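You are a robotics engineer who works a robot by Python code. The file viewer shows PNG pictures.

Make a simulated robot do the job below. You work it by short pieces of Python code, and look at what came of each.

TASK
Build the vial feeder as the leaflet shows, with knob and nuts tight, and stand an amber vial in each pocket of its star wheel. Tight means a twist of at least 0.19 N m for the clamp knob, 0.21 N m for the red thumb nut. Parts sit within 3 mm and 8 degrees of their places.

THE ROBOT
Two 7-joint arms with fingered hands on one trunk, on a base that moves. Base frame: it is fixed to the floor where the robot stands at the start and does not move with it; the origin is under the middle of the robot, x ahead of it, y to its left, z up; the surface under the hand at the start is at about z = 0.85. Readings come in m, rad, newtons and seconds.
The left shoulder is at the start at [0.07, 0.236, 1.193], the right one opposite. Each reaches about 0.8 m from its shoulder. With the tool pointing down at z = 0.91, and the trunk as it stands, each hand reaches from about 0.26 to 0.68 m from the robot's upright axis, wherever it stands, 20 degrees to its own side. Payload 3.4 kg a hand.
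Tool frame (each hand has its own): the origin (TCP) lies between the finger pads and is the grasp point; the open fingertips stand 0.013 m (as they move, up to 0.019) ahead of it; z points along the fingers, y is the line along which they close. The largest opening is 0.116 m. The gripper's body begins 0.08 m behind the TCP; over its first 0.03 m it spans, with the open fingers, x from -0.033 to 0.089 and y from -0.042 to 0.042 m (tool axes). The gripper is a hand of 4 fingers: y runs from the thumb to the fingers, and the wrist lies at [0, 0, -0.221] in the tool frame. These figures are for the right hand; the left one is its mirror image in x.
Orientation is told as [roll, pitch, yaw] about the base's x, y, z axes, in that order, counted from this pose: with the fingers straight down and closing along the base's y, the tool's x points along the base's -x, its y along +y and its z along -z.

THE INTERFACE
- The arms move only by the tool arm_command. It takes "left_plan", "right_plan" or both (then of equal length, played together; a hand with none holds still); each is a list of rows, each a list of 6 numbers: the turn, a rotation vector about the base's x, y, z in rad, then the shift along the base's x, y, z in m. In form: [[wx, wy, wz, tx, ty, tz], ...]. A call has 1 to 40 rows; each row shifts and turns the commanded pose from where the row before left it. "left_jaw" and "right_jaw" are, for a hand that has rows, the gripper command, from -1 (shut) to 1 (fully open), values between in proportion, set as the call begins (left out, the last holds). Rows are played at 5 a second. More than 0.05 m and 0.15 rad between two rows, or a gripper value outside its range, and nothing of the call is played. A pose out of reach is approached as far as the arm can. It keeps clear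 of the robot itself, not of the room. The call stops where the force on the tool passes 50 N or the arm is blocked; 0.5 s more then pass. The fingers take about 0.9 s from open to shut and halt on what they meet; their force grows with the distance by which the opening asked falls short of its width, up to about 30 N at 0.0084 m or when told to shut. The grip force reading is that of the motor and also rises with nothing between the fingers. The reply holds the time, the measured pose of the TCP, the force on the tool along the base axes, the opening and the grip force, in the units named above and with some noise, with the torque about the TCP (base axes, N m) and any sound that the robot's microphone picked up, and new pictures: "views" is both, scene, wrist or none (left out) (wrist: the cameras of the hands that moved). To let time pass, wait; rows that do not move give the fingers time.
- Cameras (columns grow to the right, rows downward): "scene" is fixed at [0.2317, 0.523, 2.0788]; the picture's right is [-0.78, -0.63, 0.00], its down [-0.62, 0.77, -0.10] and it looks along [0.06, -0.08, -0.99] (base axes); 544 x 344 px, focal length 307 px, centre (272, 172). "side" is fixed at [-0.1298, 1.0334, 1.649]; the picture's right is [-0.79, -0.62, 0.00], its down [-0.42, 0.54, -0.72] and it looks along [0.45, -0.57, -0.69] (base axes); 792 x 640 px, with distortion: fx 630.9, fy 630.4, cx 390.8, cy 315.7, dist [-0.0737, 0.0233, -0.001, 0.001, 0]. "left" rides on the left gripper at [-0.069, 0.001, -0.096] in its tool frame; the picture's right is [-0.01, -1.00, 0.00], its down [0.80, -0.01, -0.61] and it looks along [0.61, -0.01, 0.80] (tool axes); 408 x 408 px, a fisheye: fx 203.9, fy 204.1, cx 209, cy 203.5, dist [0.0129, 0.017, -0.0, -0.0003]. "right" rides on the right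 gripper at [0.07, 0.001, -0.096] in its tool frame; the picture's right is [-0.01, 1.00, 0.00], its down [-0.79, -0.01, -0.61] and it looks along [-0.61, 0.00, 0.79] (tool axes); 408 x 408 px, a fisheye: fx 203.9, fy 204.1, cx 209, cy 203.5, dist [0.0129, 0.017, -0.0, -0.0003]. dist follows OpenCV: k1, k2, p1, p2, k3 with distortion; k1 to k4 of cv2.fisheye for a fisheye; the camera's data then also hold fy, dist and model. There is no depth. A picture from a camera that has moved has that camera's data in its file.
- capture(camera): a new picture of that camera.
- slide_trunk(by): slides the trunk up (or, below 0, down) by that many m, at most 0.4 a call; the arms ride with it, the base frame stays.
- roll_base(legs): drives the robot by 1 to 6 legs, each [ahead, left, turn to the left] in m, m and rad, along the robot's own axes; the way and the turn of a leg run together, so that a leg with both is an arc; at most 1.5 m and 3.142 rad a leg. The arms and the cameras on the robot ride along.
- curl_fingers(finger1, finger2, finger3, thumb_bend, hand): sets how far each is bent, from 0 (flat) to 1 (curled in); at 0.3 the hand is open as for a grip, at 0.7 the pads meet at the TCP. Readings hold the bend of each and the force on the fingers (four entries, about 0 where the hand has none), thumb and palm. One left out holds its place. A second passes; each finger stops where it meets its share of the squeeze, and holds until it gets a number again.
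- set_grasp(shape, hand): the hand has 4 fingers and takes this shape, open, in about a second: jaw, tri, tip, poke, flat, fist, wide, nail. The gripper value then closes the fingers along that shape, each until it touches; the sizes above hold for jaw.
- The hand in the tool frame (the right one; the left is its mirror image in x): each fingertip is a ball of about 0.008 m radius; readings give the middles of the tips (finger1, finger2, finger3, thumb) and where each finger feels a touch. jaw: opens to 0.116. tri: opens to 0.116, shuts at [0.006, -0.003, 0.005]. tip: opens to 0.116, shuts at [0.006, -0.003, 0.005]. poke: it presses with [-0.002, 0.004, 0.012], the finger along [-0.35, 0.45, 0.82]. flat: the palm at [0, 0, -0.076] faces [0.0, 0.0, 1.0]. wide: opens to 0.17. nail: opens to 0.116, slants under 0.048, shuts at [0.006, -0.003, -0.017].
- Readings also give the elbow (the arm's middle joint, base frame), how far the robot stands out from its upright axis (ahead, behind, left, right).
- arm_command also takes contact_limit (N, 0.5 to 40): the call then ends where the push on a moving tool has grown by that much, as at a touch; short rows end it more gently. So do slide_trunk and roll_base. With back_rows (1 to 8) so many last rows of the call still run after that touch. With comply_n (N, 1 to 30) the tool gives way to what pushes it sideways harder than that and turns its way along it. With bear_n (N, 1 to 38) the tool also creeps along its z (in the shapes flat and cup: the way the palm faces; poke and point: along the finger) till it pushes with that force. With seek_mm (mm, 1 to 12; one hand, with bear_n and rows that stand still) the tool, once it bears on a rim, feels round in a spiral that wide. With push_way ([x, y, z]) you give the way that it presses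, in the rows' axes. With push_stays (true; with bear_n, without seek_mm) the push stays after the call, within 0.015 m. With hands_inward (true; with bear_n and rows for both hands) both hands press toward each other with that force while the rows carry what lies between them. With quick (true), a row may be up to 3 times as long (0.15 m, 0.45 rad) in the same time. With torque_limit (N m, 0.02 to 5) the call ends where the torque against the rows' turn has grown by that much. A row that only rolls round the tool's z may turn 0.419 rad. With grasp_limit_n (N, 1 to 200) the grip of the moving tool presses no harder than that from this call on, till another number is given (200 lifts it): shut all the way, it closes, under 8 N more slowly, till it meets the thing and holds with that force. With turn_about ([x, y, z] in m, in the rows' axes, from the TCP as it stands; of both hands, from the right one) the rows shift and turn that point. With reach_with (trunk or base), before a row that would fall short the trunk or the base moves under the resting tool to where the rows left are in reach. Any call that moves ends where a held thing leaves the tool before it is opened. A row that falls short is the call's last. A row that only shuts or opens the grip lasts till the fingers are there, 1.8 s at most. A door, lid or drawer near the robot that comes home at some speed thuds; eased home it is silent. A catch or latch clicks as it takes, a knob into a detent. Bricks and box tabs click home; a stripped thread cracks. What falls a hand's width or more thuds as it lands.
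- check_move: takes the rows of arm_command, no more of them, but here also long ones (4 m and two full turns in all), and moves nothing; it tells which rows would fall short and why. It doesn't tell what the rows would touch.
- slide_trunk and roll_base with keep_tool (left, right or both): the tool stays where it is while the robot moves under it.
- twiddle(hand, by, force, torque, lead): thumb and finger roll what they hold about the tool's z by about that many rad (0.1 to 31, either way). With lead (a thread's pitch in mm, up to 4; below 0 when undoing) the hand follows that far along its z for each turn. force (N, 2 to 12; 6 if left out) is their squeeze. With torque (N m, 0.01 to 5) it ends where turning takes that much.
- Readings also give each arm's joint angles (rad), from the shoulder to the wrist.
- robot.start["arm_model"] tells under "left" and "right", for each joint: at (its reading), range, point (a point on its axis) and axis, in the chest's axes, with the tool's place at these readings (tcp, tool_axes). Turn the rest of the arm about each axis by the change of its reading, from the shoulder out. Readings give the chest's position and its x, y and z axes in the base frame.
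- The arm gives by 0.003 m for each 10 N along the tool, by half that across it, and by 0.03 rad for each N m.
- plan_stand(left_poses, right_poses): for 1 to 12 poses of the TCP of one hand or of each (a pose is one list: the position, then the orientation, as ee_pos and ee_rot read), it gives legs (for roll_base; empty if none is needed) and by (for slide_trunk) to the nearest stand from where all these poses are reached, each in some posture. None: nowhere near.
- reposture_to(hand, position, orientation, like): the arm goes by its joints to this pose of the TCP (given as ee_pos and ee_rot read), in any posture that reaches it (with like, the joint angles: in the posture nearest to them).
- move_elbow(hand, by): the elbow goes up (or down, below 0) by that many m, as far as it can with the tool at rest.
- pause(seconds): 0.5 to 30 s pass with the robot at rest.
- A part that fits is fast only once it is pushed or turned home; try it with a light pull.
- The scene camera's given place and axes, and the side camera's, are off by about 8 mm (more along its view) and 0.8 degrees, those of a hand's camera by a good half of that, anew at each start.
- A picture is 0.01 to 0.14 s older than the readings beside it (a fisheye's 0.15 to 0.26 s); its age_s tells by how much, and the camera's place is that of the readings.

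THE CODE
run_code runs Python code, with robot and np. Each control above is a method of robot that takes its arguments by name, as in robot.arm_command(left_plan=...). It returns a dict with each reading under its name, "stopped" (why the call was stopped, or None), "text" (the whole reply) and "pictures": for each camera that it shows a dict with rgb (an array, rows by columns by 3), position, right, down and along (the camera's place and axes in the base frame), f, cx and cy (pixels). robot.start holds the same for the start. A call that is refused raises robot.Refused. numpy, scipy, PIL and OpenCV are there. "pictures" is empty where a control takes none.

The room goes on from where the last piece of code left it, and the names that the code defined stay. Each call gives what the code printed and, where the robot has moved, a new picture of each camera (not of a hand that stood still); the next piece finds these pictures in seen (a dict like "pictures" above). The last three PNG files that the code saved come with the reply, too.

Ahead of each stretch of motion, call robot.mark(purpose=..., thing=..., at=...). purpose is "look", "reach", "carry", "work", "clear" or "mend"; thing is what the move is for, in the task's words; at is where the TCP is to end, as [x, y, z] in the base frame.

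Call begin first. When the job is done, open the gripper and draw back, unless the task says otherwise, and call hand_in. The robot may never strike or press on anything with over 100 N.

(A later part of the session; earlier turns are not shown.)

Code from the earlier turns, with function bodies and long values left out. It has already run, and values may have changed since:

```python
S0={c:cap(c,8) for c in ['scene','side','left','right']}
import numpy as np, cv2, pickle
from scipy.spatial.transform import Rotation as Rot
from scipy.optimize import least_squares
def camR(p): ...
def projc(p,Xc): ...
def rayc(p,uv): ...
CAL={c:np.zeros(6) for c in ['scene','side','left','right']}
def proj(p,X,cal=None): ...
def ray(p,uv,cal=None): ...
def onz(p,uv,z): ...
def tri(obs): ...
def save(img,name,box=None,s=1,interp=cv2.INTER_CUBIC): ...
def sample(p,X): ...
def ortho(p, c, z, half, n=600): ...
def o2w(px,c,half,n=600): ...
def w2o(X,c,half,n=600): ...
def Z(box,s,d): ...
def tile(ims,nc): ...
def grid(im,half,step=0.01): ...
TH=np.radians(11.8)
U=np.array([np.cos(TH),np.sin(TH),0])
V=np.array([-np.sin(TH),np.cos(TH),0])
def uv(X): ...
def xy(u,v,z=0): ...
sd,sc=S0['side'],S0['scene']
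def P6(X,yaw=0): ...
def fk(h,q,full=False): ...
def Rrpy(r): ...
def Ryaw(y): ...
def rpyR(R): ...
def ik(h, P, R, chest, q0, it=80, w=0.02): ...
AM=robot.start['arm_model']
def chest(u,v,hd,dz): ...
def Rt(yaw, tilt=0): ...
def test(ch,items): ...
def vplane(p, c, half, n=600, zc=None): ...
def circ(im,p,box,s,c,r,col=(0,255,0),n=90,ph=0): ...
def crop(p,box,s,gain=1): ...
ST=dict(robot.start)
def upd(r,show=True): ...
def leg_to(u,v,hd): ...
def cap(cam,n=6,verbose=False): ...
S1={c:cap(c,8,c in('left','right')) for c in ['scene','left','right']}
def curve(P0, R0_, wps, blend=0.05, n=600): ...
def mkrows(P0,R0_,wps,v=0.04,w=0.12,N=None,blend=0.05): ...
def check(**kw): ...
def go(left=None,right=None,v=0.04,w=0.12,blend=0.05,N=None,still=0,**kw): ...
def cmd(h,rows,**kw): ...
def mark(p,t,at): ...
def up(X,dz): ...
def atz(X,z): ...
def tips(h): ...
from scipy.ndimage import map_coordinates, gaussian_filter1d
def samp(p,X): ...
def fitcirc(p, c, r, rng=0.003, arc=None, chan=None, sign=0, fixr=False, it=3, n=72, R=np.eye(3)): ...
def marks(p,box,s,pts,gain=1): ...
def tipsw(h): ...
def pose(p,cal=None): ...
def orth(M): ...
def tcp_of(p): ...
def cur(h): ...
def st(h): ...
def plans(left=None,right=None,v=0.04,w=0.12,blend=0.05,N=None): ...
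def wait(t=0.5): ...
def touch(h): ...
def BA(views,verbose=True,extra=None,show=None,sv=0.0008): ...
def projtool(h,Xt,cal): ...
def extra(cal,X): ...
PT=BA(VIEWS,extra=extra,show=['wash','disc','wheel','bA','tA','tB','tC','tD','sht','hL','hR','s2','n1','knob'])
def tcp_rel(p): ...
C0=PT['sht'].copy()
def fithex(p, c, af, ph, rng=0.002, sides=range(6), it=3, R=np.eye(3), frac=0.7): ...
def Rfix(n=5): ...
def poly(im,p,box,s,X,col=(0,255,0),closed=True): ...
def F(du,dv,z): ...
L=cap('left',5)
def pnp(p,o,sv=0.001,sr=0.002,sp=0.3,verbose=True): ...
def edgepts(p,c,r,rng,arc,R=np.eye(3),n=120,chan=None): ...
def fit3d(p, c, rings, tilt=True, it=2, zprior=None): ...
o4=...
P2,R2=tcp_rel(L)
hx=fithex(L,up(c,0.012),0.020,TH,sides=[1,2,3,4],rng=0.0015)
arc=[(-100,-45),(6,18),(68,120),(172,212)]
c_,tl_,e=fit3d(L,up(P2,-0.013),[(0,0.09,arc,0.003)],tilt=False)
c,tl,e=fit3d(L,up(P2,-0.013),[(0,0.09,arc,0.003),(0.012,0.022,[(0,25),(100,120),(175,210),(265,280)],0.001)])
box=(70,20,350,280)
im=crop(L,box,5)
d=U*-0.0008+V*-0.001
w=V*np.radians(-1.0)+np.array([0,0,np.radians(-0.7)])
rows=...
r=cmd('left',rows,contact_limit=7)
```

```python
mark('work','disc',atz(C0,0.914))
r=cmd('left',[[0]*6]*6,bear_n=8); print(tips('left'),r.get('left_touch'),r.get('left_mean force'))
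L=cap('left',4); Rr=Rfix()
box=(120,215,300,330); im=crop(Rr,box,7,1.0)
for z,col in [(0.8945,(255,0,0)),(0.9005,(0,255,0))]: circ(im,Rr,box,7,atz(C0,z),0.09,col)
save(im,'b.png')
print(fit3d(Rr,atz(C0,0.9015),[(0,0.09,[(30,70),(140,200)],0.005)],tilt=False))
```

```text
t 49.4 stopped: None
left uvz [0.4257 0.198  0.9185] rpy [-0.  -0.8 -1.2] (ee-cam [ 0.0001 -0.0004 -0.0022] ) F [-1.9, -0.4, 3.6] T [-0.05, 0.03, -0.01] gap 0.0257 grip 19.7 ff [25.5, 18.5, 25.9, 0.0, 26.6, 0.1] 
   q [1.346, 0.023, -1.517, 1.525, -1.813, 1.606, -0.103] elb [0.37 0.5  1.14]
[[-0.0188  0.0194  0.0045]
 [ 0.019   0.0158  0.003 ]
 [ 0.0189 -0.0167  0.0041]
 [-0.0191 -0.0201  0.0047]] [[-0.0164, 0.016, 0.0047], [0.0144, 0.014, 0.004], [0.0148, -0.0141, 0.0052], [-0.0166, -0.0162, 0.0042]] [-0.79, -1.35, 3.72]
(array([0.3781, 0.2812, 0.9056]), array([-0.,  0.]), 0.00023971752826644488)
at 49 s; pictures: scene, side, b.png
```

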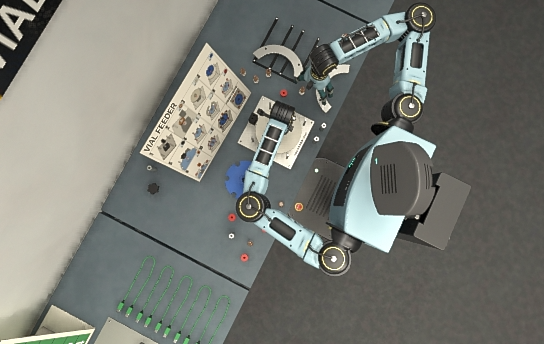

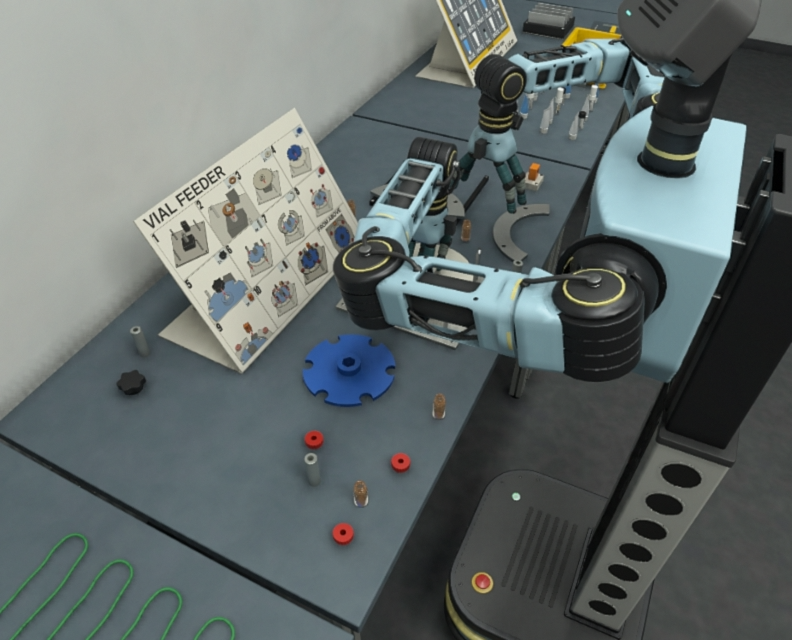

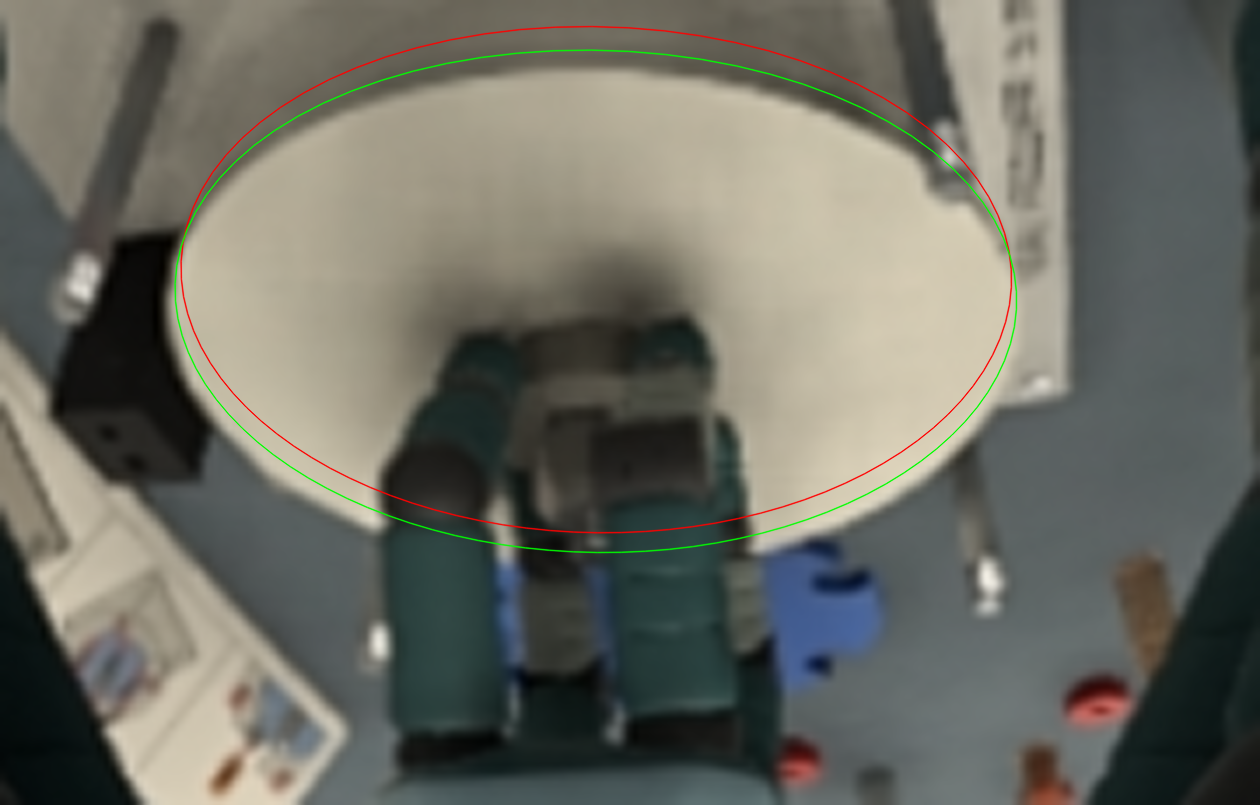

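```python
WH=PT['wheel'].copy()
for p in [S1['right'],sd,S0['left']]: print(fithex(p,WH,0.020,np.radians(1),rng=0.003))
mark('clear','disc',atz(C0,0.92))
r=cmd('left',[[0]*6],jaw=-0.25)
kw=dict(left=[(atz(C0,0.98),Rt(0),0.03),(atz(WH,0.98),Rt(-11),0.05),(atz(WH,0.895),Rt(-11))])
check(**kw)
mark('reach','star wheel',atz(WH,0.895))
r=go(**kw,v=0.04,still=2)
L=cap('left',5); Rr=Rfix()
print('disc',fit3d(Rr,atz(C0,0.905),[(0,0.09,[(30,200)],0.005)],tilt=False))
hx=fithex(L,WH,0.020,np.radians(1)); print('hex',hx); print('hub',fitcirc(L,WH,0.020,rng=0.0015))
box=(70,30,350,280); im=crop(L,box,5,1.2); circ(im,L,box,5,WH,0.02); circ(im,L,box,5,up(WH,-0.012),0.079); save(im,'a.png')
```

```text
(array([0.364 , 0.5149, 0.8719]), np.float64(0.020086726075356803), np.float64(1.5537784934531844), 0.00011845168935003137)
(array([0.3636, 0.5152, 0.8719]), np.float64(0.019958787469327284), np.float64(2.5473988328757047), 0.0001606392984453489)
(array([0.3635, 0.5146, 0.8719]), np.float64(0.018976077906925046), np.float64(1.0717459829413163), 7.470736507604603e-05)
t 51.4 stopped: None
left uvz [0.4258 0.1978 0.9187] rpy [ 0.1 -0.9 -1.3] (ee-cam [ 0.0001 -0.0004 -0.0023] ) F [0.5, 0.1, 0.5] T [0.01, 0.0, -0.01] gap 0.0464 grip 0.0 ff [0.0, 0.0, 0.1, 0.1, 0.0, 0.0] 
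   q [1.347, 0.021, -1.518, 1.527, -1.815, 1.607, -0.101] elb [0.37 0.5  1.14]
12 rows; every row is in reach
left fingertips at the last pose, as now bent (base frame): [[0.382, 0.545, 0.887], [0.344, 0.544, 0.887], [0.345, 0.483, 0.887], [0.382, 0.485, 0.887]]
t 54.6 stopped: None
left uvz [0.4622 0.4298 0.8896] rpy [  0.3   0.  -10.9] (ee-cam [ 0.0003 -0.0004 -0.0002] ) F [-0.2, 0.4, 0.3] T [0.0, 0.01, 0.0] gap 0.0425 grip 0.1 ff [0.0, 0.0, 0.1, 0.0, 0.1, 0.1] 
   q [1.253, 0.773, -1.464, 1.916, -1.827, 1.541, -0.628] elb [0.3  0.69 1.13]
disc (array([0.378 , 0.2819, 0.9056]), array([ 0., -0.]), 0.0002746496136207671)
hex (array([0.3656, 0.5143, 0.8719]), np.float64(0.019903839800470023), np.float64(2.1448881074210937), 2.8232413758197406e-05)
hub (array([0.3657, 0.5143, 0.8719]), np.float64(0.01954928686967964), 0.0002358705804967106)
at 55 s; pictures: scene, left, side, a.png
```

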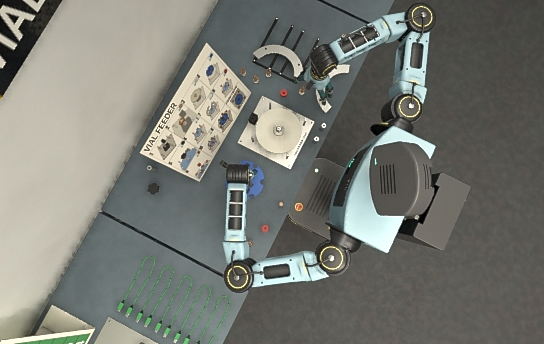

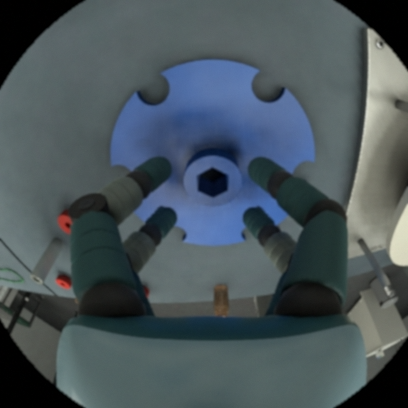

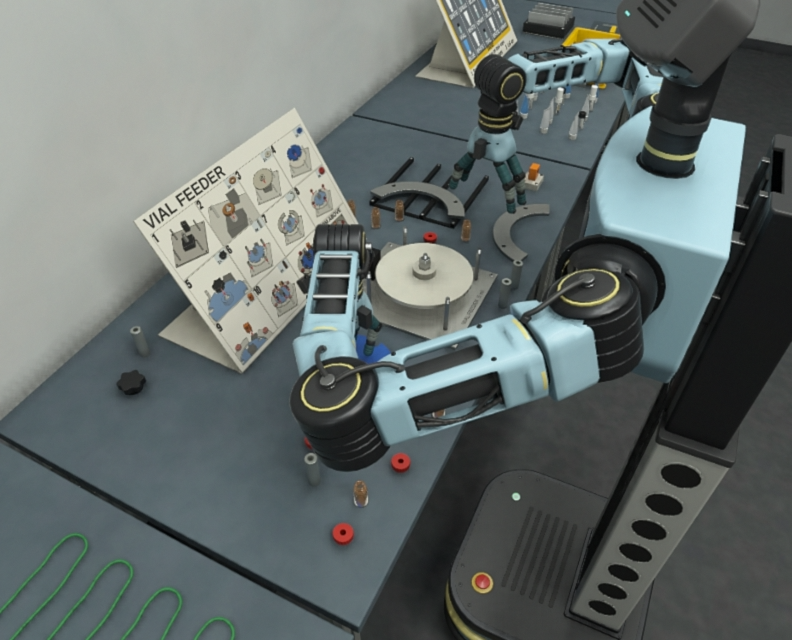

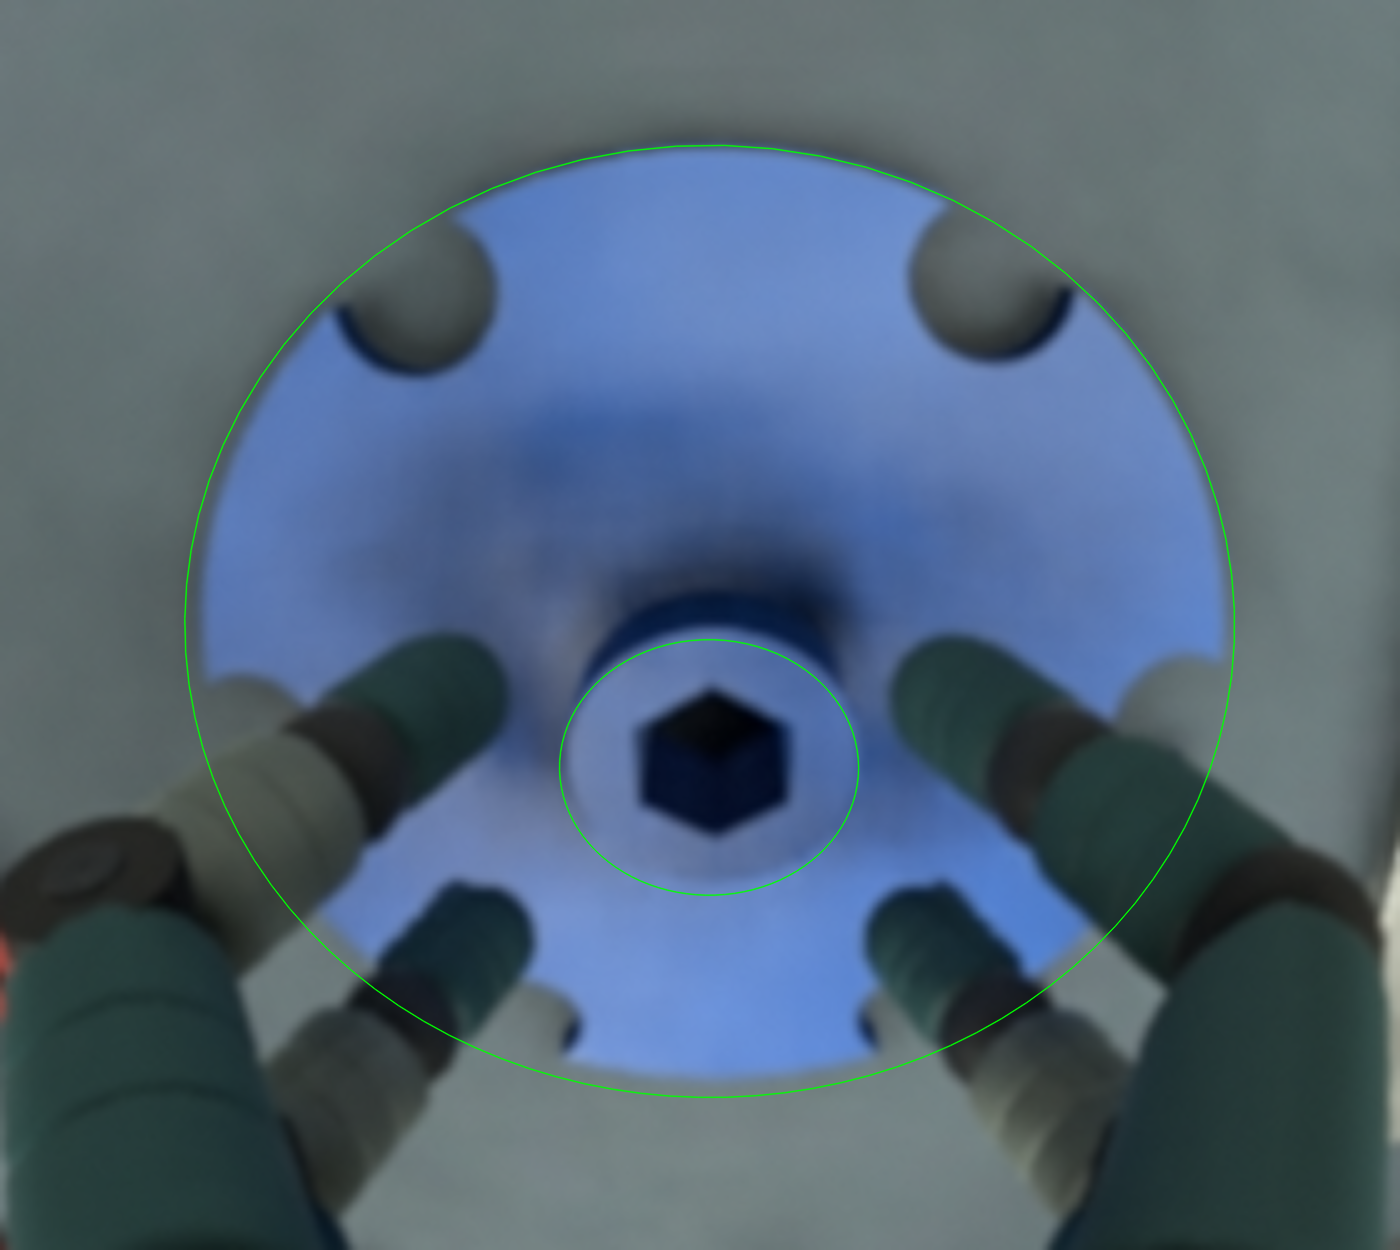

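```python
P,R=cur('left'); WH=np.array([0.3645,0.5142,0.870])
mark('reach','star wheel',atz(WH,0.872))
r=go(left=[(atz(WH,P[2]-0.0173),Rt(-9.6))],v=0.012)
r=cmd('left',[[0]*6],jaw=-1,grasp_limit_n=20); print(tips('left'),r.get('left_touch'))
P,R=cur('left')
if min(np.array(ST['left_finger forces'])[[0,1,2,4]])>8:
    kw=dict(left=[(atz(P,0.99),None,0.04),(atz(C0,0.99),Rt(-0.3),0.03),(atz(C0,0.975),Rt(-0.3))])
    mark('carry','star wheel',atz(C0,0.975))
    r=go(**kw,v=0.035,still=2); print(tips('left'),r.get('left_touch'),r.get('left_mean force'))
    L=cap('left',5)
    save(marks(L,(20,0,400,300),4,{k:PT[k] for k in ['sht','tA','tB','tC','tD','hL','hR','s1','s2','pFL','pFR','n1']},1.2),'a.png')
```

```text
t 56.0 stopped: None
left uvz [0.4611 0.4308 0.8725] rpy [-0.3 -0.3 -9.9] (ee-cam [-0.0008 -0.001   0.0016] ) F [-0.4, -0.9, -0.1] T [0.01, 0.03, -0.02] gap 0.0425 grip 0.0 ff [0.0, 0.0, 0.1, 0.1, 0.0, 0.1] 
   q [1.222, 0.778, -1.478, 1.909, -1.859, 1.499, -0.616] elb [0.3  0.69 1.12]
t 57.4 stopped: None
left uvz [0.4611 0.4307 0.8719] rpy [-0.3 -0.3 -9.9] (ee-cam [ 0.     -0.0018  0.0014] ) F [0.8, -1.0, 0.3] T [0.05, -0.05, -0.03] gap 0.0212 grip 14.4 ff [16.0, 10.3, 10.5, 0.0, 14.3, 0.0] 
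   q [1.22, 0.778, -1.478, 1.909, -1.861, 1.499, -0.616] elb [0.3  0.69 1.12]
[[-0.0185  0.0196  0.0032]
 [ 0.0188  0.0116  0.003 ]
 [ 0.0193 -0.0133  0.0028]
 [-0.0188 -0.0192  0.0036]] [[-0.0157, 0.015, 0.004], [0.0143, 0.0102, 0.0024], [0.0141, -0.0094, 0.0028], [-0.0157, -0.0146, 0.0036]]
t 60.9 stopped: None
left uvz [0.426  0.1969 0.9797] rpy [-0.1  0.4 -0.2] (ee-cam [ 0.0002 -0.0019 -0.0023] ) F [-1.4, 0.7, -2.6] T [0.05, -0.01, 0.04] gap 0.0204 grip 20.0 ff [23.4, 15.2, 16.3, 0.1, 22.0, 0.0] 
   q [1.442, 0.01, -1.426, 1.524, -1.703, 1.703, -0.082] elb [0.37 0.49 1.16]
[[-0.0185  0.0196  0.0032]
 [ 0.0192  0.0112  0.0031]
 [ 0.019  -0.0111  0.0035]
 [-0.0193 -0.0174  0.0044]] [[-0.0167, 0.0145, 0.004], [0.0143, 0.0076, 0.0034], [0.0138, -0.0078, 0.0033], [-0.0167, -0.0135, 0.0043]] [0.01, -0.13, -2.23]
at 61 s; pictures: scene, left, side, a.png
```

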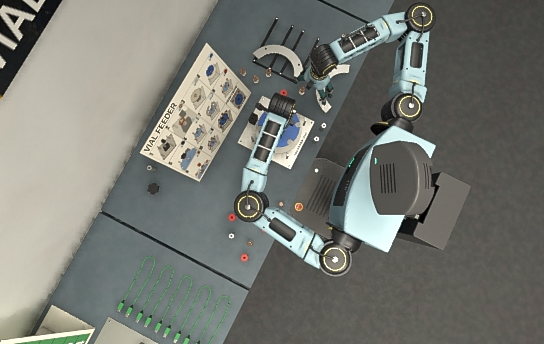

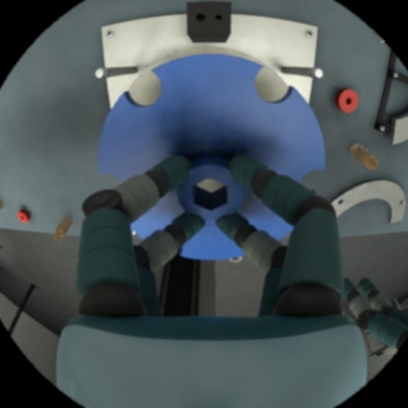

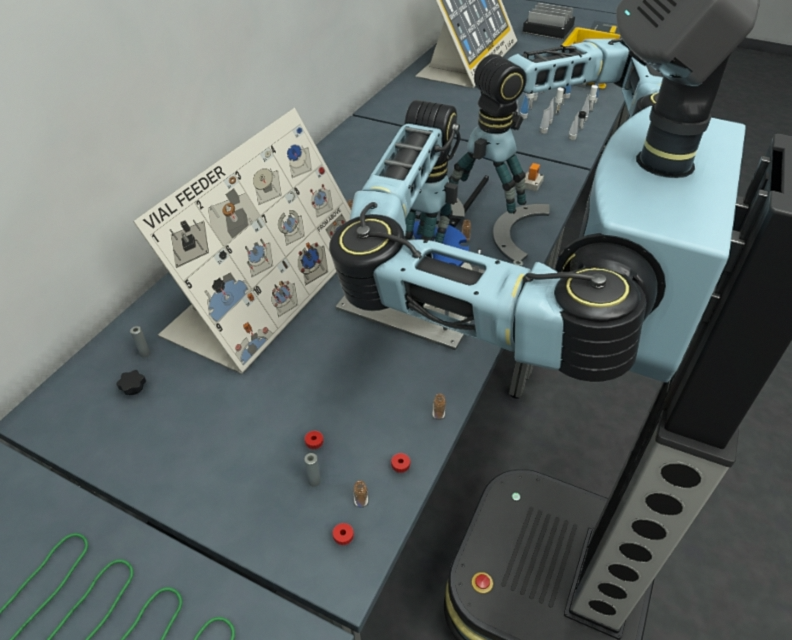

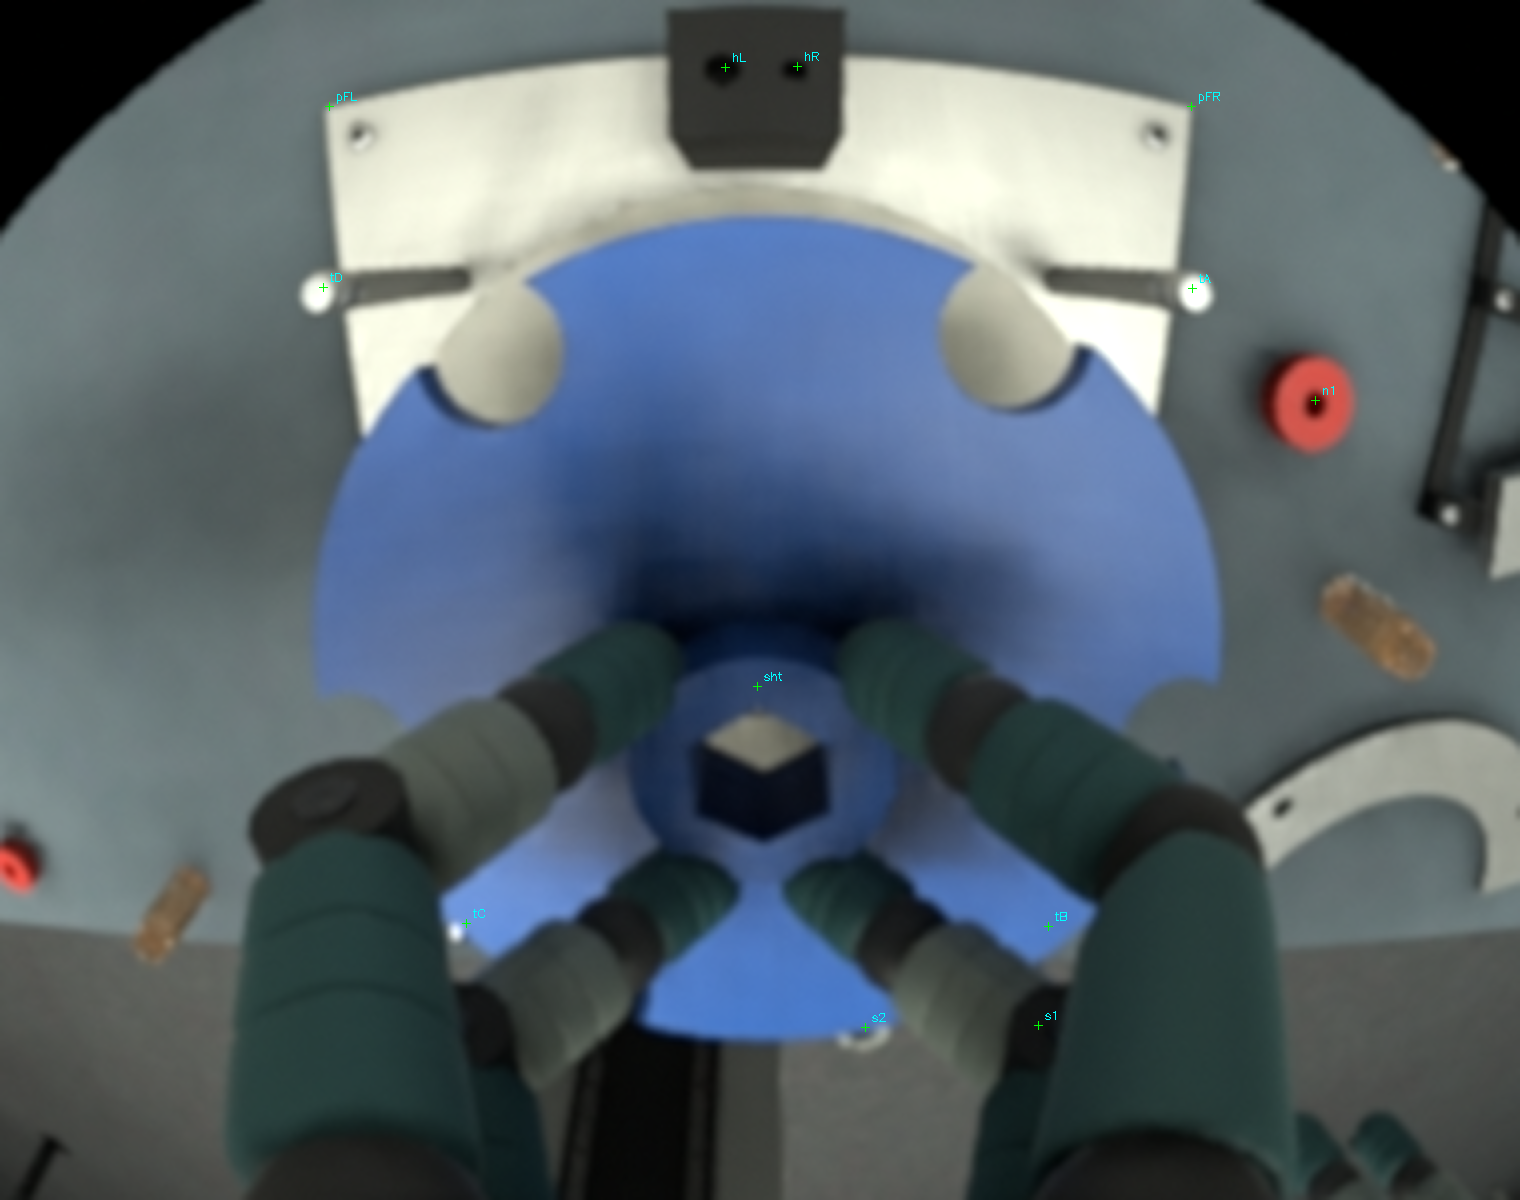

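```python
o5=Z((20,0),4,dict(hL=(722,69),hR=(795,69),pFL=(325,109),pFR=(1193,108),tD=(316,294),tA=(1196,293),n1=(1315,404),g2b=(1283,806),r4=(1450,514),n3=(10,870),tC=(454,932)))
pnp(L,o5); P2,R2=tcp_rel(L); print('tcp',uv(P2),np.degrees(rpyR(R2)))
T0=np.degrees(TH); arc=[(T0-75,T0-42),(T0-18,T0+20),(T0+50,T0+78),(T0+166,T0+194)]
for rr in [0.078]:
    c,tl,e=fit3d(L,up(P2,-0.0145),[(0,rr,arc,0.003)]); print('rim',uv(c),tl,e)
    c_,tl_,e=fit3d(L,up(P2,-0.0145),[(0,rr,arc,0.003)],tilt=False); print('rim flat',uv(c_),tl_,e)
hx=fithex(L,up(c,0.012),0.020,TH,sides=[1,2,3,4],rng=0.0015); print('hex',uv(hx[0]),hx[1:]); print('shaft',uv(C0))
pk=[]
for a in [30,-30]:
    c0=c_+0.072*np.array([np.cos(TH+np.radians(a)),np.sin(TH+np.radians(a)),0])
    cc,r_,e=fitcirc(L,c0,0.010,arc=[(T0+(240 if a>0 else 20),T0+(330 if a>0 else 120))],rng=0.003,fixr=True); pk.append(cc); print('pocket',uv(cc),r_,e,np.linalg.norm((cc-c_)[:2]),np.degrees(np.arctan2(*(cc-c_)[1::-1]))-T0)
box=(70,20,350,280); im=crop(L,box,5)
circ(im,L,box,5,c_,0.078); circ(im,L,box,5,up(c_,0.012),0.020); circ(im,L,box,5,up(c_,0.012),0.0116,n=6,ph=TH)
for cc in pk: circ(im,L,box,5,cc,0.01,(255,0,0))
save(im,'a.png')
```

```text
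dcal [ 0.0002 -0.0019  0.0008 -0.0011  0.0021  0.001 ] res {'hL': (0.1, -0.1), 'hR': (0.1, 0.0), 'pFL': (0.3, 0.1), 'pFR': (0.2, 0.0), 'tD': (-0.3, 0.2), 'tA': (0.5, 0.0), 'n1': (-0.2, 0.0), 'g2b': (-0.4, -0.7), 'r4': (-0.2, -0.3), 'n3': (0.3, -0.1), 'tC': (-2.3, 0.4)}
tcp [0.4269 0.1965 0.978 ] [-0.201   0.4369 11.6272]
rim [0.429  0.1964 0.9629] [-0.9242  1.2514] 6.231100842307713e-05
rim flat [0.4282 0.1962 0.964 ] [-0.      0.0001] 0.0003195504572636454
hex [0.4278 0.1969 0.9749] (np.float64(0.020207943889457257), np.float64(14.459971809985275), 0.00011085953210358216)
shaft [0.4274 0.1982 0.9468]
pocket [0.4909 0.2328 0.964 ] 0.01 5.743300746881546e-05 0.07263076858844944 30.31987308566686
pocket [0.493 0.164 0.964] 0.01 7.02264435981691e-05 0.07238343919884344 -26.37291927098243
at 61 s; pictures: a.png
```

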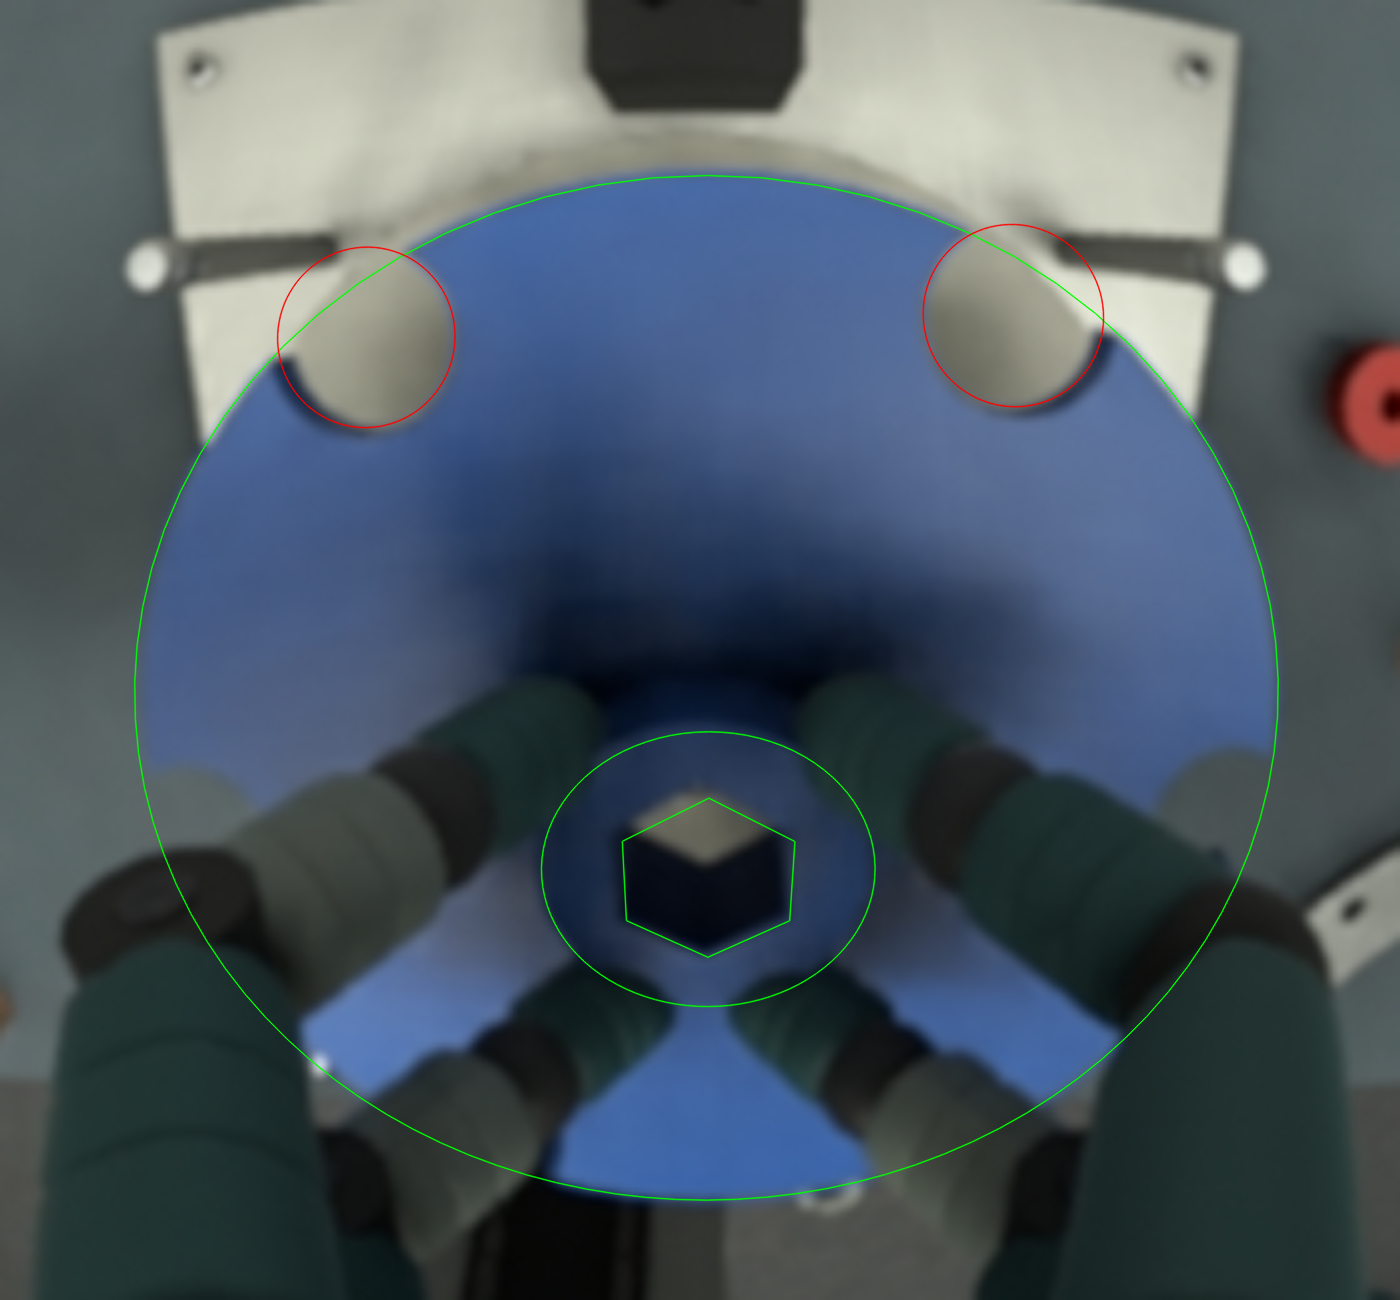

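```python
d=U*-0.0016+V*0.0014; w=np.radians([0.7,-0.9,-2.2])
mark('carry','star wheel',atz(C0,0.94))
rows=[list(w)+[d[0],d[1],-0.005]]+[[0,0,0,0,0,-0.005]]*2+[[0,0,0,0,0,-0.003]]*4+[[0,0,0,0,0,-0.004]]*2+[[0,0,0,0,0,-0.002]]*6
r=cmd('left',rows,contact_limit=7); print(tips('left'),r.get('left_touch'))
L=cap('left',4); Rr=Rfix()
print(fit3d(Rr,atz(C0,0.925),[(0,0.078,[(T0+15-30,T0+15),(T0+45,T0+70),(T0+165,T0+195)],0.005)],tilt=False))
box=(120,215,300,330); im=crop(Rr,box,7,1.0)
for z,col in [(0.9176,(255,0,0)),(0.925,(0,255,0))]: circ(im,Rr,box,7,atz(C0,z),0.078,col)
save(im,'b.png'); save(crop(L,(150,150,270,250),8,1.6),'a.png')
```

```text
t 63.9 stopped: stopped in row 13 (left hand): the force on the tool changed by as much as was asked; the commanded pose now lies on the row's line, as far along as the tool got
left uvz [0.4252 0.1968 0.9404] rpy [ 0.7 -0.6 -2.2] (ee-cam [-0.0005  0.0004 -0.0006] ) F [-2.5, -1.4, -0.9] T [-0.04, 0.03, 0.0] gap 0.0199 grip 20.0 ff [25.7, 17.3, 20.5, 0.0, 26.1, 0.0] 
   q [1.396, 0.014, -1.496, 1.531, -1.765, 1.644, -0.108] elb [0.37 0.5  1.15]
[[-0.0185  0.0196  0.0032]
 [ 0.0192  0.0112  0.0031]
 [ 0.019  -0.0111  0.0035]
 [-0.0193 -0.0174  0.0044]] [[-0.0158, 0.0148, 0.0038], [0.0133, 0.0086, 0.003], [0.0138, -0.0075, 0.0043], [-0.0156, -0.0158, 0.0035]]
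(array([0.3785, 0.2784, 0.9283]), array([ 0., -0.]), 0.0004624923409343798)
at 64 s; pictures: scene, left, side, b.png, a.png
```

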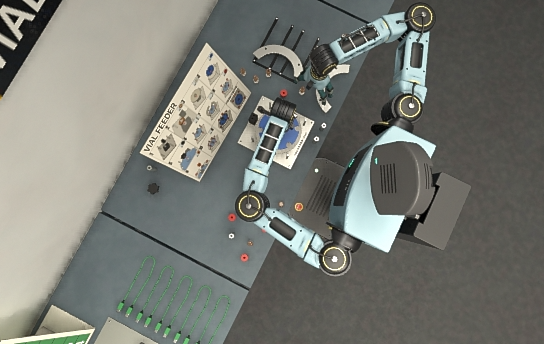

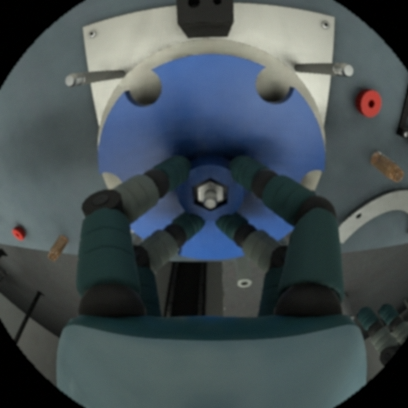

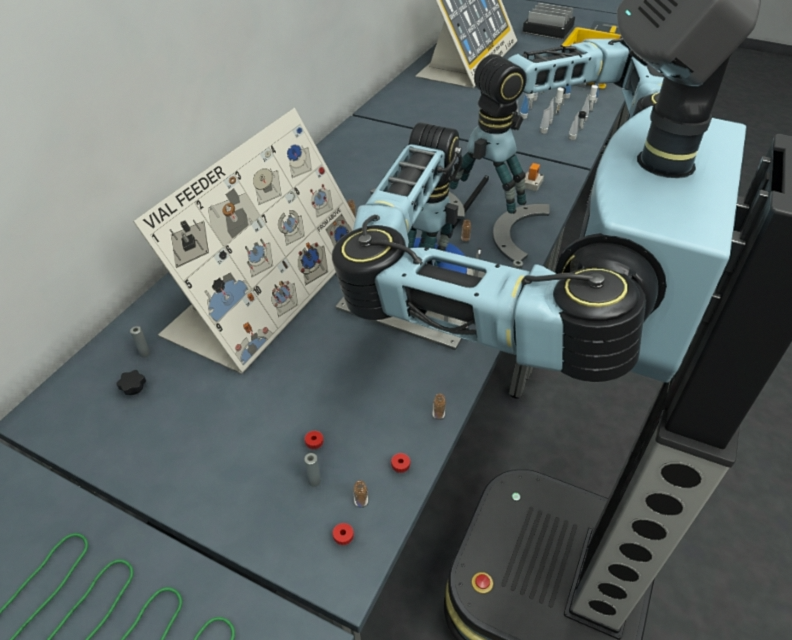

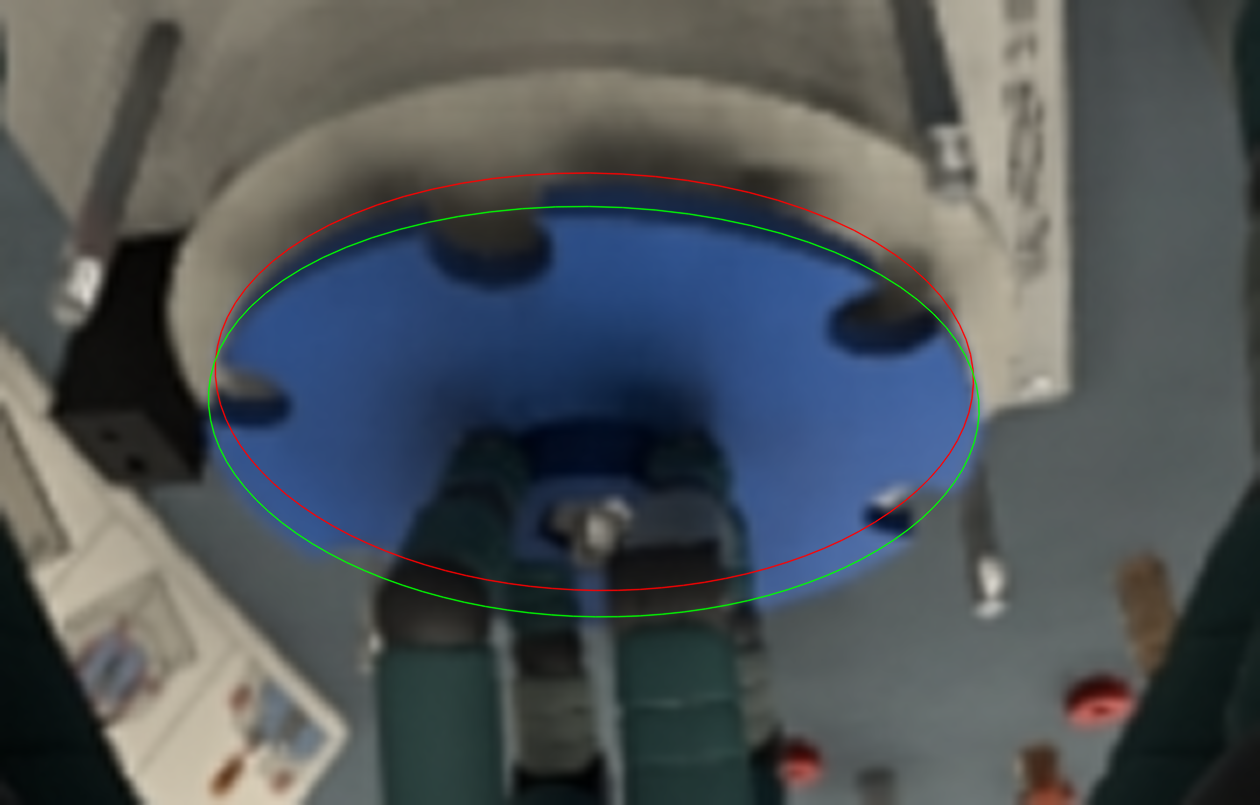

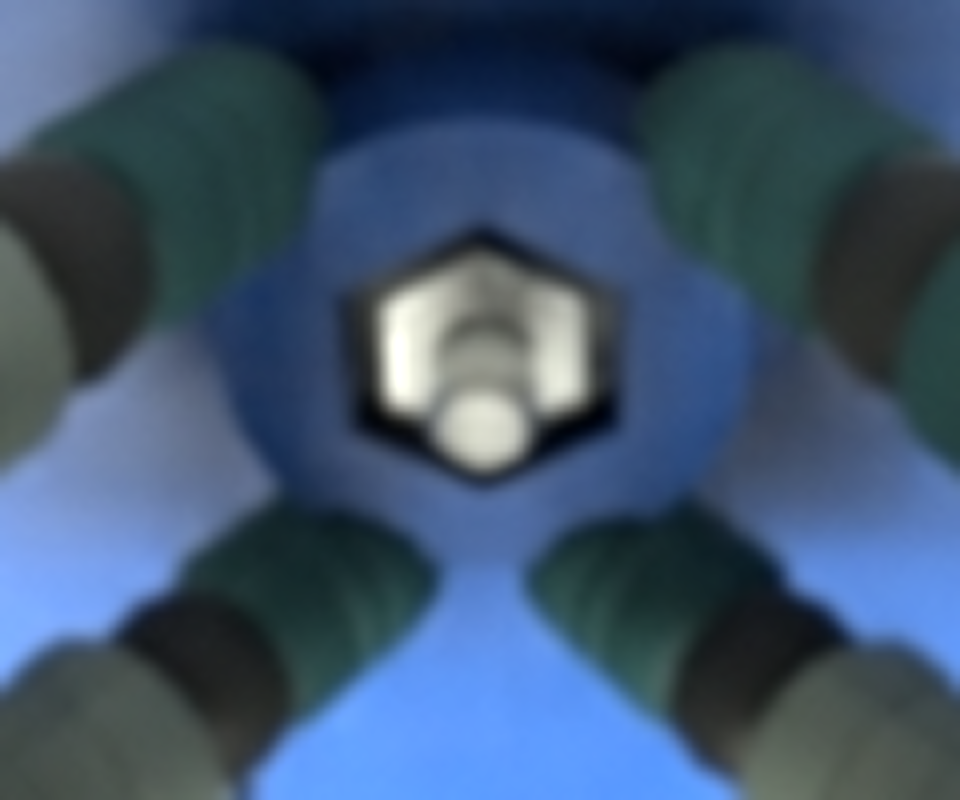

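```python
mark('clear','star wheel',atz(C0,0.94))
r=cmd('left',[[0]*6],jaw=-0.1)
def ik2(h,P,R,chest,q0):
    C=Rot.from_euler('z',chest[3]).as_matrix(); Pc=C.T@(np.array(P)-np.array(chest[:3])); Rc=C.T@R
    rg=np.array(AM[h]['range']); q0=np.clip(q0,rg[:,0]+0.03,rg[:,1]-0.03)
    def f(q):
        p,r=fk(h,q); return np.r_[(p-Pc)*100,Rot.from_matrix(Rc@r.T).as_rotvec()*30,(q-q0)[:6]*0.05]
    o=least_squares(f,q0,bounds=(rg[:,0]+0.02,rg[:,1]-0.02)); q=o.x; p,r,pts,ax=fk(h,q,True)
    return q,np.linalg.norm(Pc-p),np.linalg.norm(Rot.from_matrix(Rc@r.T).as_rotvec()),(C@pts.T).T+np.array(chest[:3])
def test(ch,items):
    q={h:np.array(ST[h+'_joint angles']) for h in ['left','right']}
    for h,nm,p,yaw,tilt in items:
        qq,e,er,pts=ik2(h,xy(*p),Rt(yaw,tilt),ch,q[h])
        print(h[0],nm,'err',round(e,3),round(er,3),'q',qq.round(2),'elb',uv(pts[3]).round(2),'wr',uv(pts[5]).round(2),'d',np.linalg.norm(pts[5]-pts[1]).round(2))
items=[('left','knob',(0.766,0.622,0.866),-12,0),('left','knob hi',(0.766,0.622,0.96),-12,0),('left','s4',(0.802,0.555,0.90),110,18),('left','mid',(0.56,0.56,0.99),0,0),
('left','shaft',(0.427,0.198,0.95),-40,0),('left','D',(0.504,0.275,0.91),45,18),('left','D hi',(0.504,0.275,0.99),45,18),('left','s3',(0.404,0.64,0.90),0,0),
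('right','park',(0.38,0.02,0.99),77,0),('right','s1',(0.28,0.102,0.90),0,0),('right','s2',(0.2815,0.1625,0.90),0,0),('right','A',(0.504,0.122,0.91),45,0),('right','B hi',(0.351,0.122,0.99),-45,0)]
for c in [(0.09,0.35,-38,0.0),(0.11,0.36,-28,0.0),(0.11,0.36,-28,0.06)]:
    print(c); test(chest(*c),items)
```

```text
t 65.3 stopped: None
left uvz [0.426  0.1982 0.9409] rpy [ 0.6 -0.7 -2.2] (ee-cam [-0.0007 -0.0005 -0.0014] ) F [1.3, -1.0, 1.0] T [-0.04, 0.02, 0.0] gap 0.0528 grip 0.0 ff [0.0, 0.1, 0.6, 0.0, 0.1, 0.0] 
   q [1.396, 0.016, -1.497, 1.532, -1.766, 1.642, -0.11] elb [0.37 0.5  1.15]
(0.09, 0.35, -38, 0.0)
l knob err 0.0 0.0 q [ 1.26  1.54 -1.61  1.21 -1.45  1.24 -1.46] elb [0.48 0.69 1.18] wr [0.77 0.62 1.09] d 0.51
l knob hi err 0.0 0.0 q [ 1.43  1.61 -1.48  1.29 -1.55  1.53 -1.43] elb [0.47 0.7  1.19] wr [0.77 0.62 1.18] d 0.5
l s4 err 0.0 0.0 q [ 1.27  1.51 -1.54  1.16 -1.21  1.14  0.56] elb [0.49 0.68 1.18] wr [0.78 0.62 1.11] d 0.51
l mid err 0.0 0.0 q [ 1.56  2.17 -1.5   2.33 -1.52  1.61 -0.74] elb [0.33 0.76 1.2 ] wr [0.56 0.56 1.21] d 0.28
l shaft err 0.0 0.0 q [ 1.36  0.68 -1.44  2.15 -1.71  1.65 -0.16] elb [0.56 0.47 1.15] wr [0.43 0.2  1.17] d 0.33
l D err 0.0 0.0 q [ 1.24  1.25 -1.46  2.16 -1.54  1.24  0.74] elb [0.53 0.62 1.16] wr [0.55 0.32 1.12] d 0.32
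l D hi err 0.0 0.0 q [ 1.36  1.27 -1.32  2.2  -1.37  1.42  0.79] elb [0.53 0.63 1.18] wr [0.55 0.32 1.2 ] d 0.31
l s3 err 0.029 0.056 q [ 0.02  2.55 -1.57  2.49 -0.2   0.11 -2.28] elb [0.39 0.64 1.4 ] wr [0.43 0.67 1.1 ] d 0.24
r park err 0.0 0.0 q [ 1.61  0.57 -1.56  1.84  1.61 -1.59 -2.31] elb [ 0.11 -0.13  1.2 ] wr [0.38 0.02 1.21] d 0.4
r s1 err 0.0 0.0 q [ 1.43  0.65 -1.71  2.29  1.34 -1.48 -0.58] elb [ 0.09 -0.13  1.16] wr [0.28 0.1  1.12] d 0.29
r s2 err 0.0 0.0 q [ 1.42  0.44 -1.72  2.27  1.33 -1.5  -0.38] elb [ 0.14 -0.11  1.15] wr [0.28 0.16 1.12] d 0.3
r A err 0.0 0.0 q [ 1.46 -0.04 -1.64  1.19  1.5  -1.47 -1.79] elb [ 0.23 -0.02  1.16] wr [0.5  0.12 1.13] d 0.51
r B hi err 0.0 0.0 q [ 1.61  0.42 -1.55  2.03  1.62 -1.59  0.16] elb [ 0.15 -0.11  1.2 ] wr [0.35 0.12 1.21] d 0.35
(0.11, 0.36, -28, 0.0)
l knob err 0.0 0.0 q [ 1.23  1.29 -1.48  1.23 -1.58  1.32 -1.36] elb [0.49 0.71 1.16] wr [0.77 0.62 1.09] d 0.51
l knob hi err 0.0 0.0 q [ 1.4   1.35 -1.4   1.3  -1.61  1.57 -1.34] elb [0.48 0.72 1.18] wr [0.77 0.62 1.18] d 0.49
l s4 err 0.0 0.0 q [ 1.2   1.26 -1.35  1.17 -1.38  1.21  0.68] elb [0.49 0.71 1.16] wr [0.78 0.62 1.11] d 0.51
l mid err 0.0 0.0 q [ 1.52  1.84 -1.46  2.33 -1.52  1.61 -0.59] elb [0.37 0.8  1.2 ] wr [0.56 0.56 1.21] d 0.28
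l shaft err 0.0 0.0 q [ 1.38  0.38 -1.47  1.97 -1.72  1.67 -0.21] elb [0.54 0.48 1.15] wr [0.43 0.2  1.17] d 0.37
l D err 0.0 0.0 q [ 1.19  0.91 -1.38  2.04 -1.61  1.35  0.78] elb [0.53 0.63 1.13] wr [0.55 0.32 1.12] d 0.35
l D hi err 0.0 0.0 q [ 1.29  0.91 -1.24  2.07 -1.46  1.51  0.84] elb [0.54 0.62 1.15] wr [0.55 0.32 1.2 ] d 0.35
l s3 err 0.041 0.098 q [-0.09  2.55 -1.17  2.49 -0.72  0.21 -1.61] elb [0.39 0.68 1.4 ] wr [0.45 0.68 1.11] d 0.24
r park err 0.0 0.0 q [ 1.61  0.94 -1.56  2.1   1.62 -1.6  -2.24] elb [ 0.13 -0.15  1.2 ] wr [0.38 0.02 1.21] d 0.34
r s1 err 0.004 0.01 q [ 1.54  0.95 -1.86  2.49  1.32 -1.41 -0.49] elb [ 0.12 -0.15  1.18] wr [0.29 0.1  1.12] d 0.24
r s2 err 0.001 0.002 q [ 1.42  0.7  -1.77  2.49  1.27 -1.49 -0.24] elb [ 0.18 -0.12  1.15] wr [0.28 0.16 1.12] d 0.24
r A err 0.0 0.0 q [ 1.47  0.34 -1.64  1.56  1.48 -1.47 -1.61] elb [ 0.26 -0.06  1.16] wr [0.5  0.12 1.13] d 0.45
r B hi err 0.0 0.0 q [ 1.62  0.73 -1.55  2.28  1.63 -1.59  0.28] elb [ 0.18 -0.13  1.2 ] wr [0.35 0.12 1.21] d 0.29
(0.11, 0.36, -28, 0.06)
l knob err 0.0 0.0 q [ 1.11  1.21 -1.49  1.11 -1.56  1.19 -1.4 ] elb [0.49 0.7  1.2 ] wr [0.77 0.62 1.09] d 0.52
l knob hi err 0.0 0.0 q [ 1.3   1.32 -1.46  1.27 -1.59  1.41 -1.35] elb [0.48 0.72 1.23] wr [0.77 0.62 1.18] d 0.5
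l s4 err 0.0 0.0 q [ 1.07  1.18 -1.34  1.07 -1.35  1.09  0.61] elb [0.5  0.69 1.2 ] wr [0.78 0.62 1.11] d 0.53
l mid err 0.0 0.0 q [ 1.39  1.83 -1.57  2.32 -1.65  1.41 -0.58] elb [0.37 0.79 1.26] wr [0.56 0.56 1.21] d 0.28
l shaft err 0.0 0.0 q [ 1.3   0.38 -1.58  1.93 -1.84  1.56 -0.23] elb [0.54 0.48 1.18] wr [0.43 0.2  1.17] d 0.38
l D err 0.0 0.0 q [ 1.11  0.88 -1.47  1.96 -1.7   1.23  0.73] elb [0.53 0.62 1.17] wr [0.55 0.32 1.12] d 0.37
l D hi err 0.0 0.0 q [ 1.21  0.92 -1.35  2.05 -1.57  1.39  0.79] elb [0.53 0.63 1.19] wr [0.55 0.32 1.2 ] d 0.35
l s3 err 0.022 0.045 q [ 0.2   2.2  -1.4   2.49 -2.09  0.41 -0.4 ] elb [0.37 0.76 1.39] wr [0.43 0.66 1.11] d 0.24
r park err 0.0 0.0 q [ 1.5   0.93 -1.63  2.09  1.48 -1.49 -2.24] elb [ 0.13 -0.15  1.24] wr [0.38 0.02 1.21] d 0.34
r s1 err 0.0 0.0 q [ 1.28  0.94 -1.84  2.42  1.07 -1.38 -0.51] elb [ 0.11 -0.14  1.19] wr [0.28 0.1  1.12] d 0.26
r s2 err 0.0 0.0 q [ 1.27  0.69 -1.86  2.4   1.05 -1.43 -0.28] elb [ 0.18 -0.12  1.18] wr [0.28 0.16 1.12] d 0.26
r A err 0.0 0.0 q [ 1.36  0.31 -1.69  1.5   1.38 -1.38 -1.63] elb [ 0.26 -0.05  1.19] wr [0.5  0.12 1.13] d 0.46
r B hi err 0.0 0.0 q [ 1.49  0.73 -1.65  2.27  1.44 -1.51  0.28] elb [ 0.18 -0.13  1.23] wr [0.35 0.12 1.21] d 0.3
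at 65 s; pictures: scene, left, side
```

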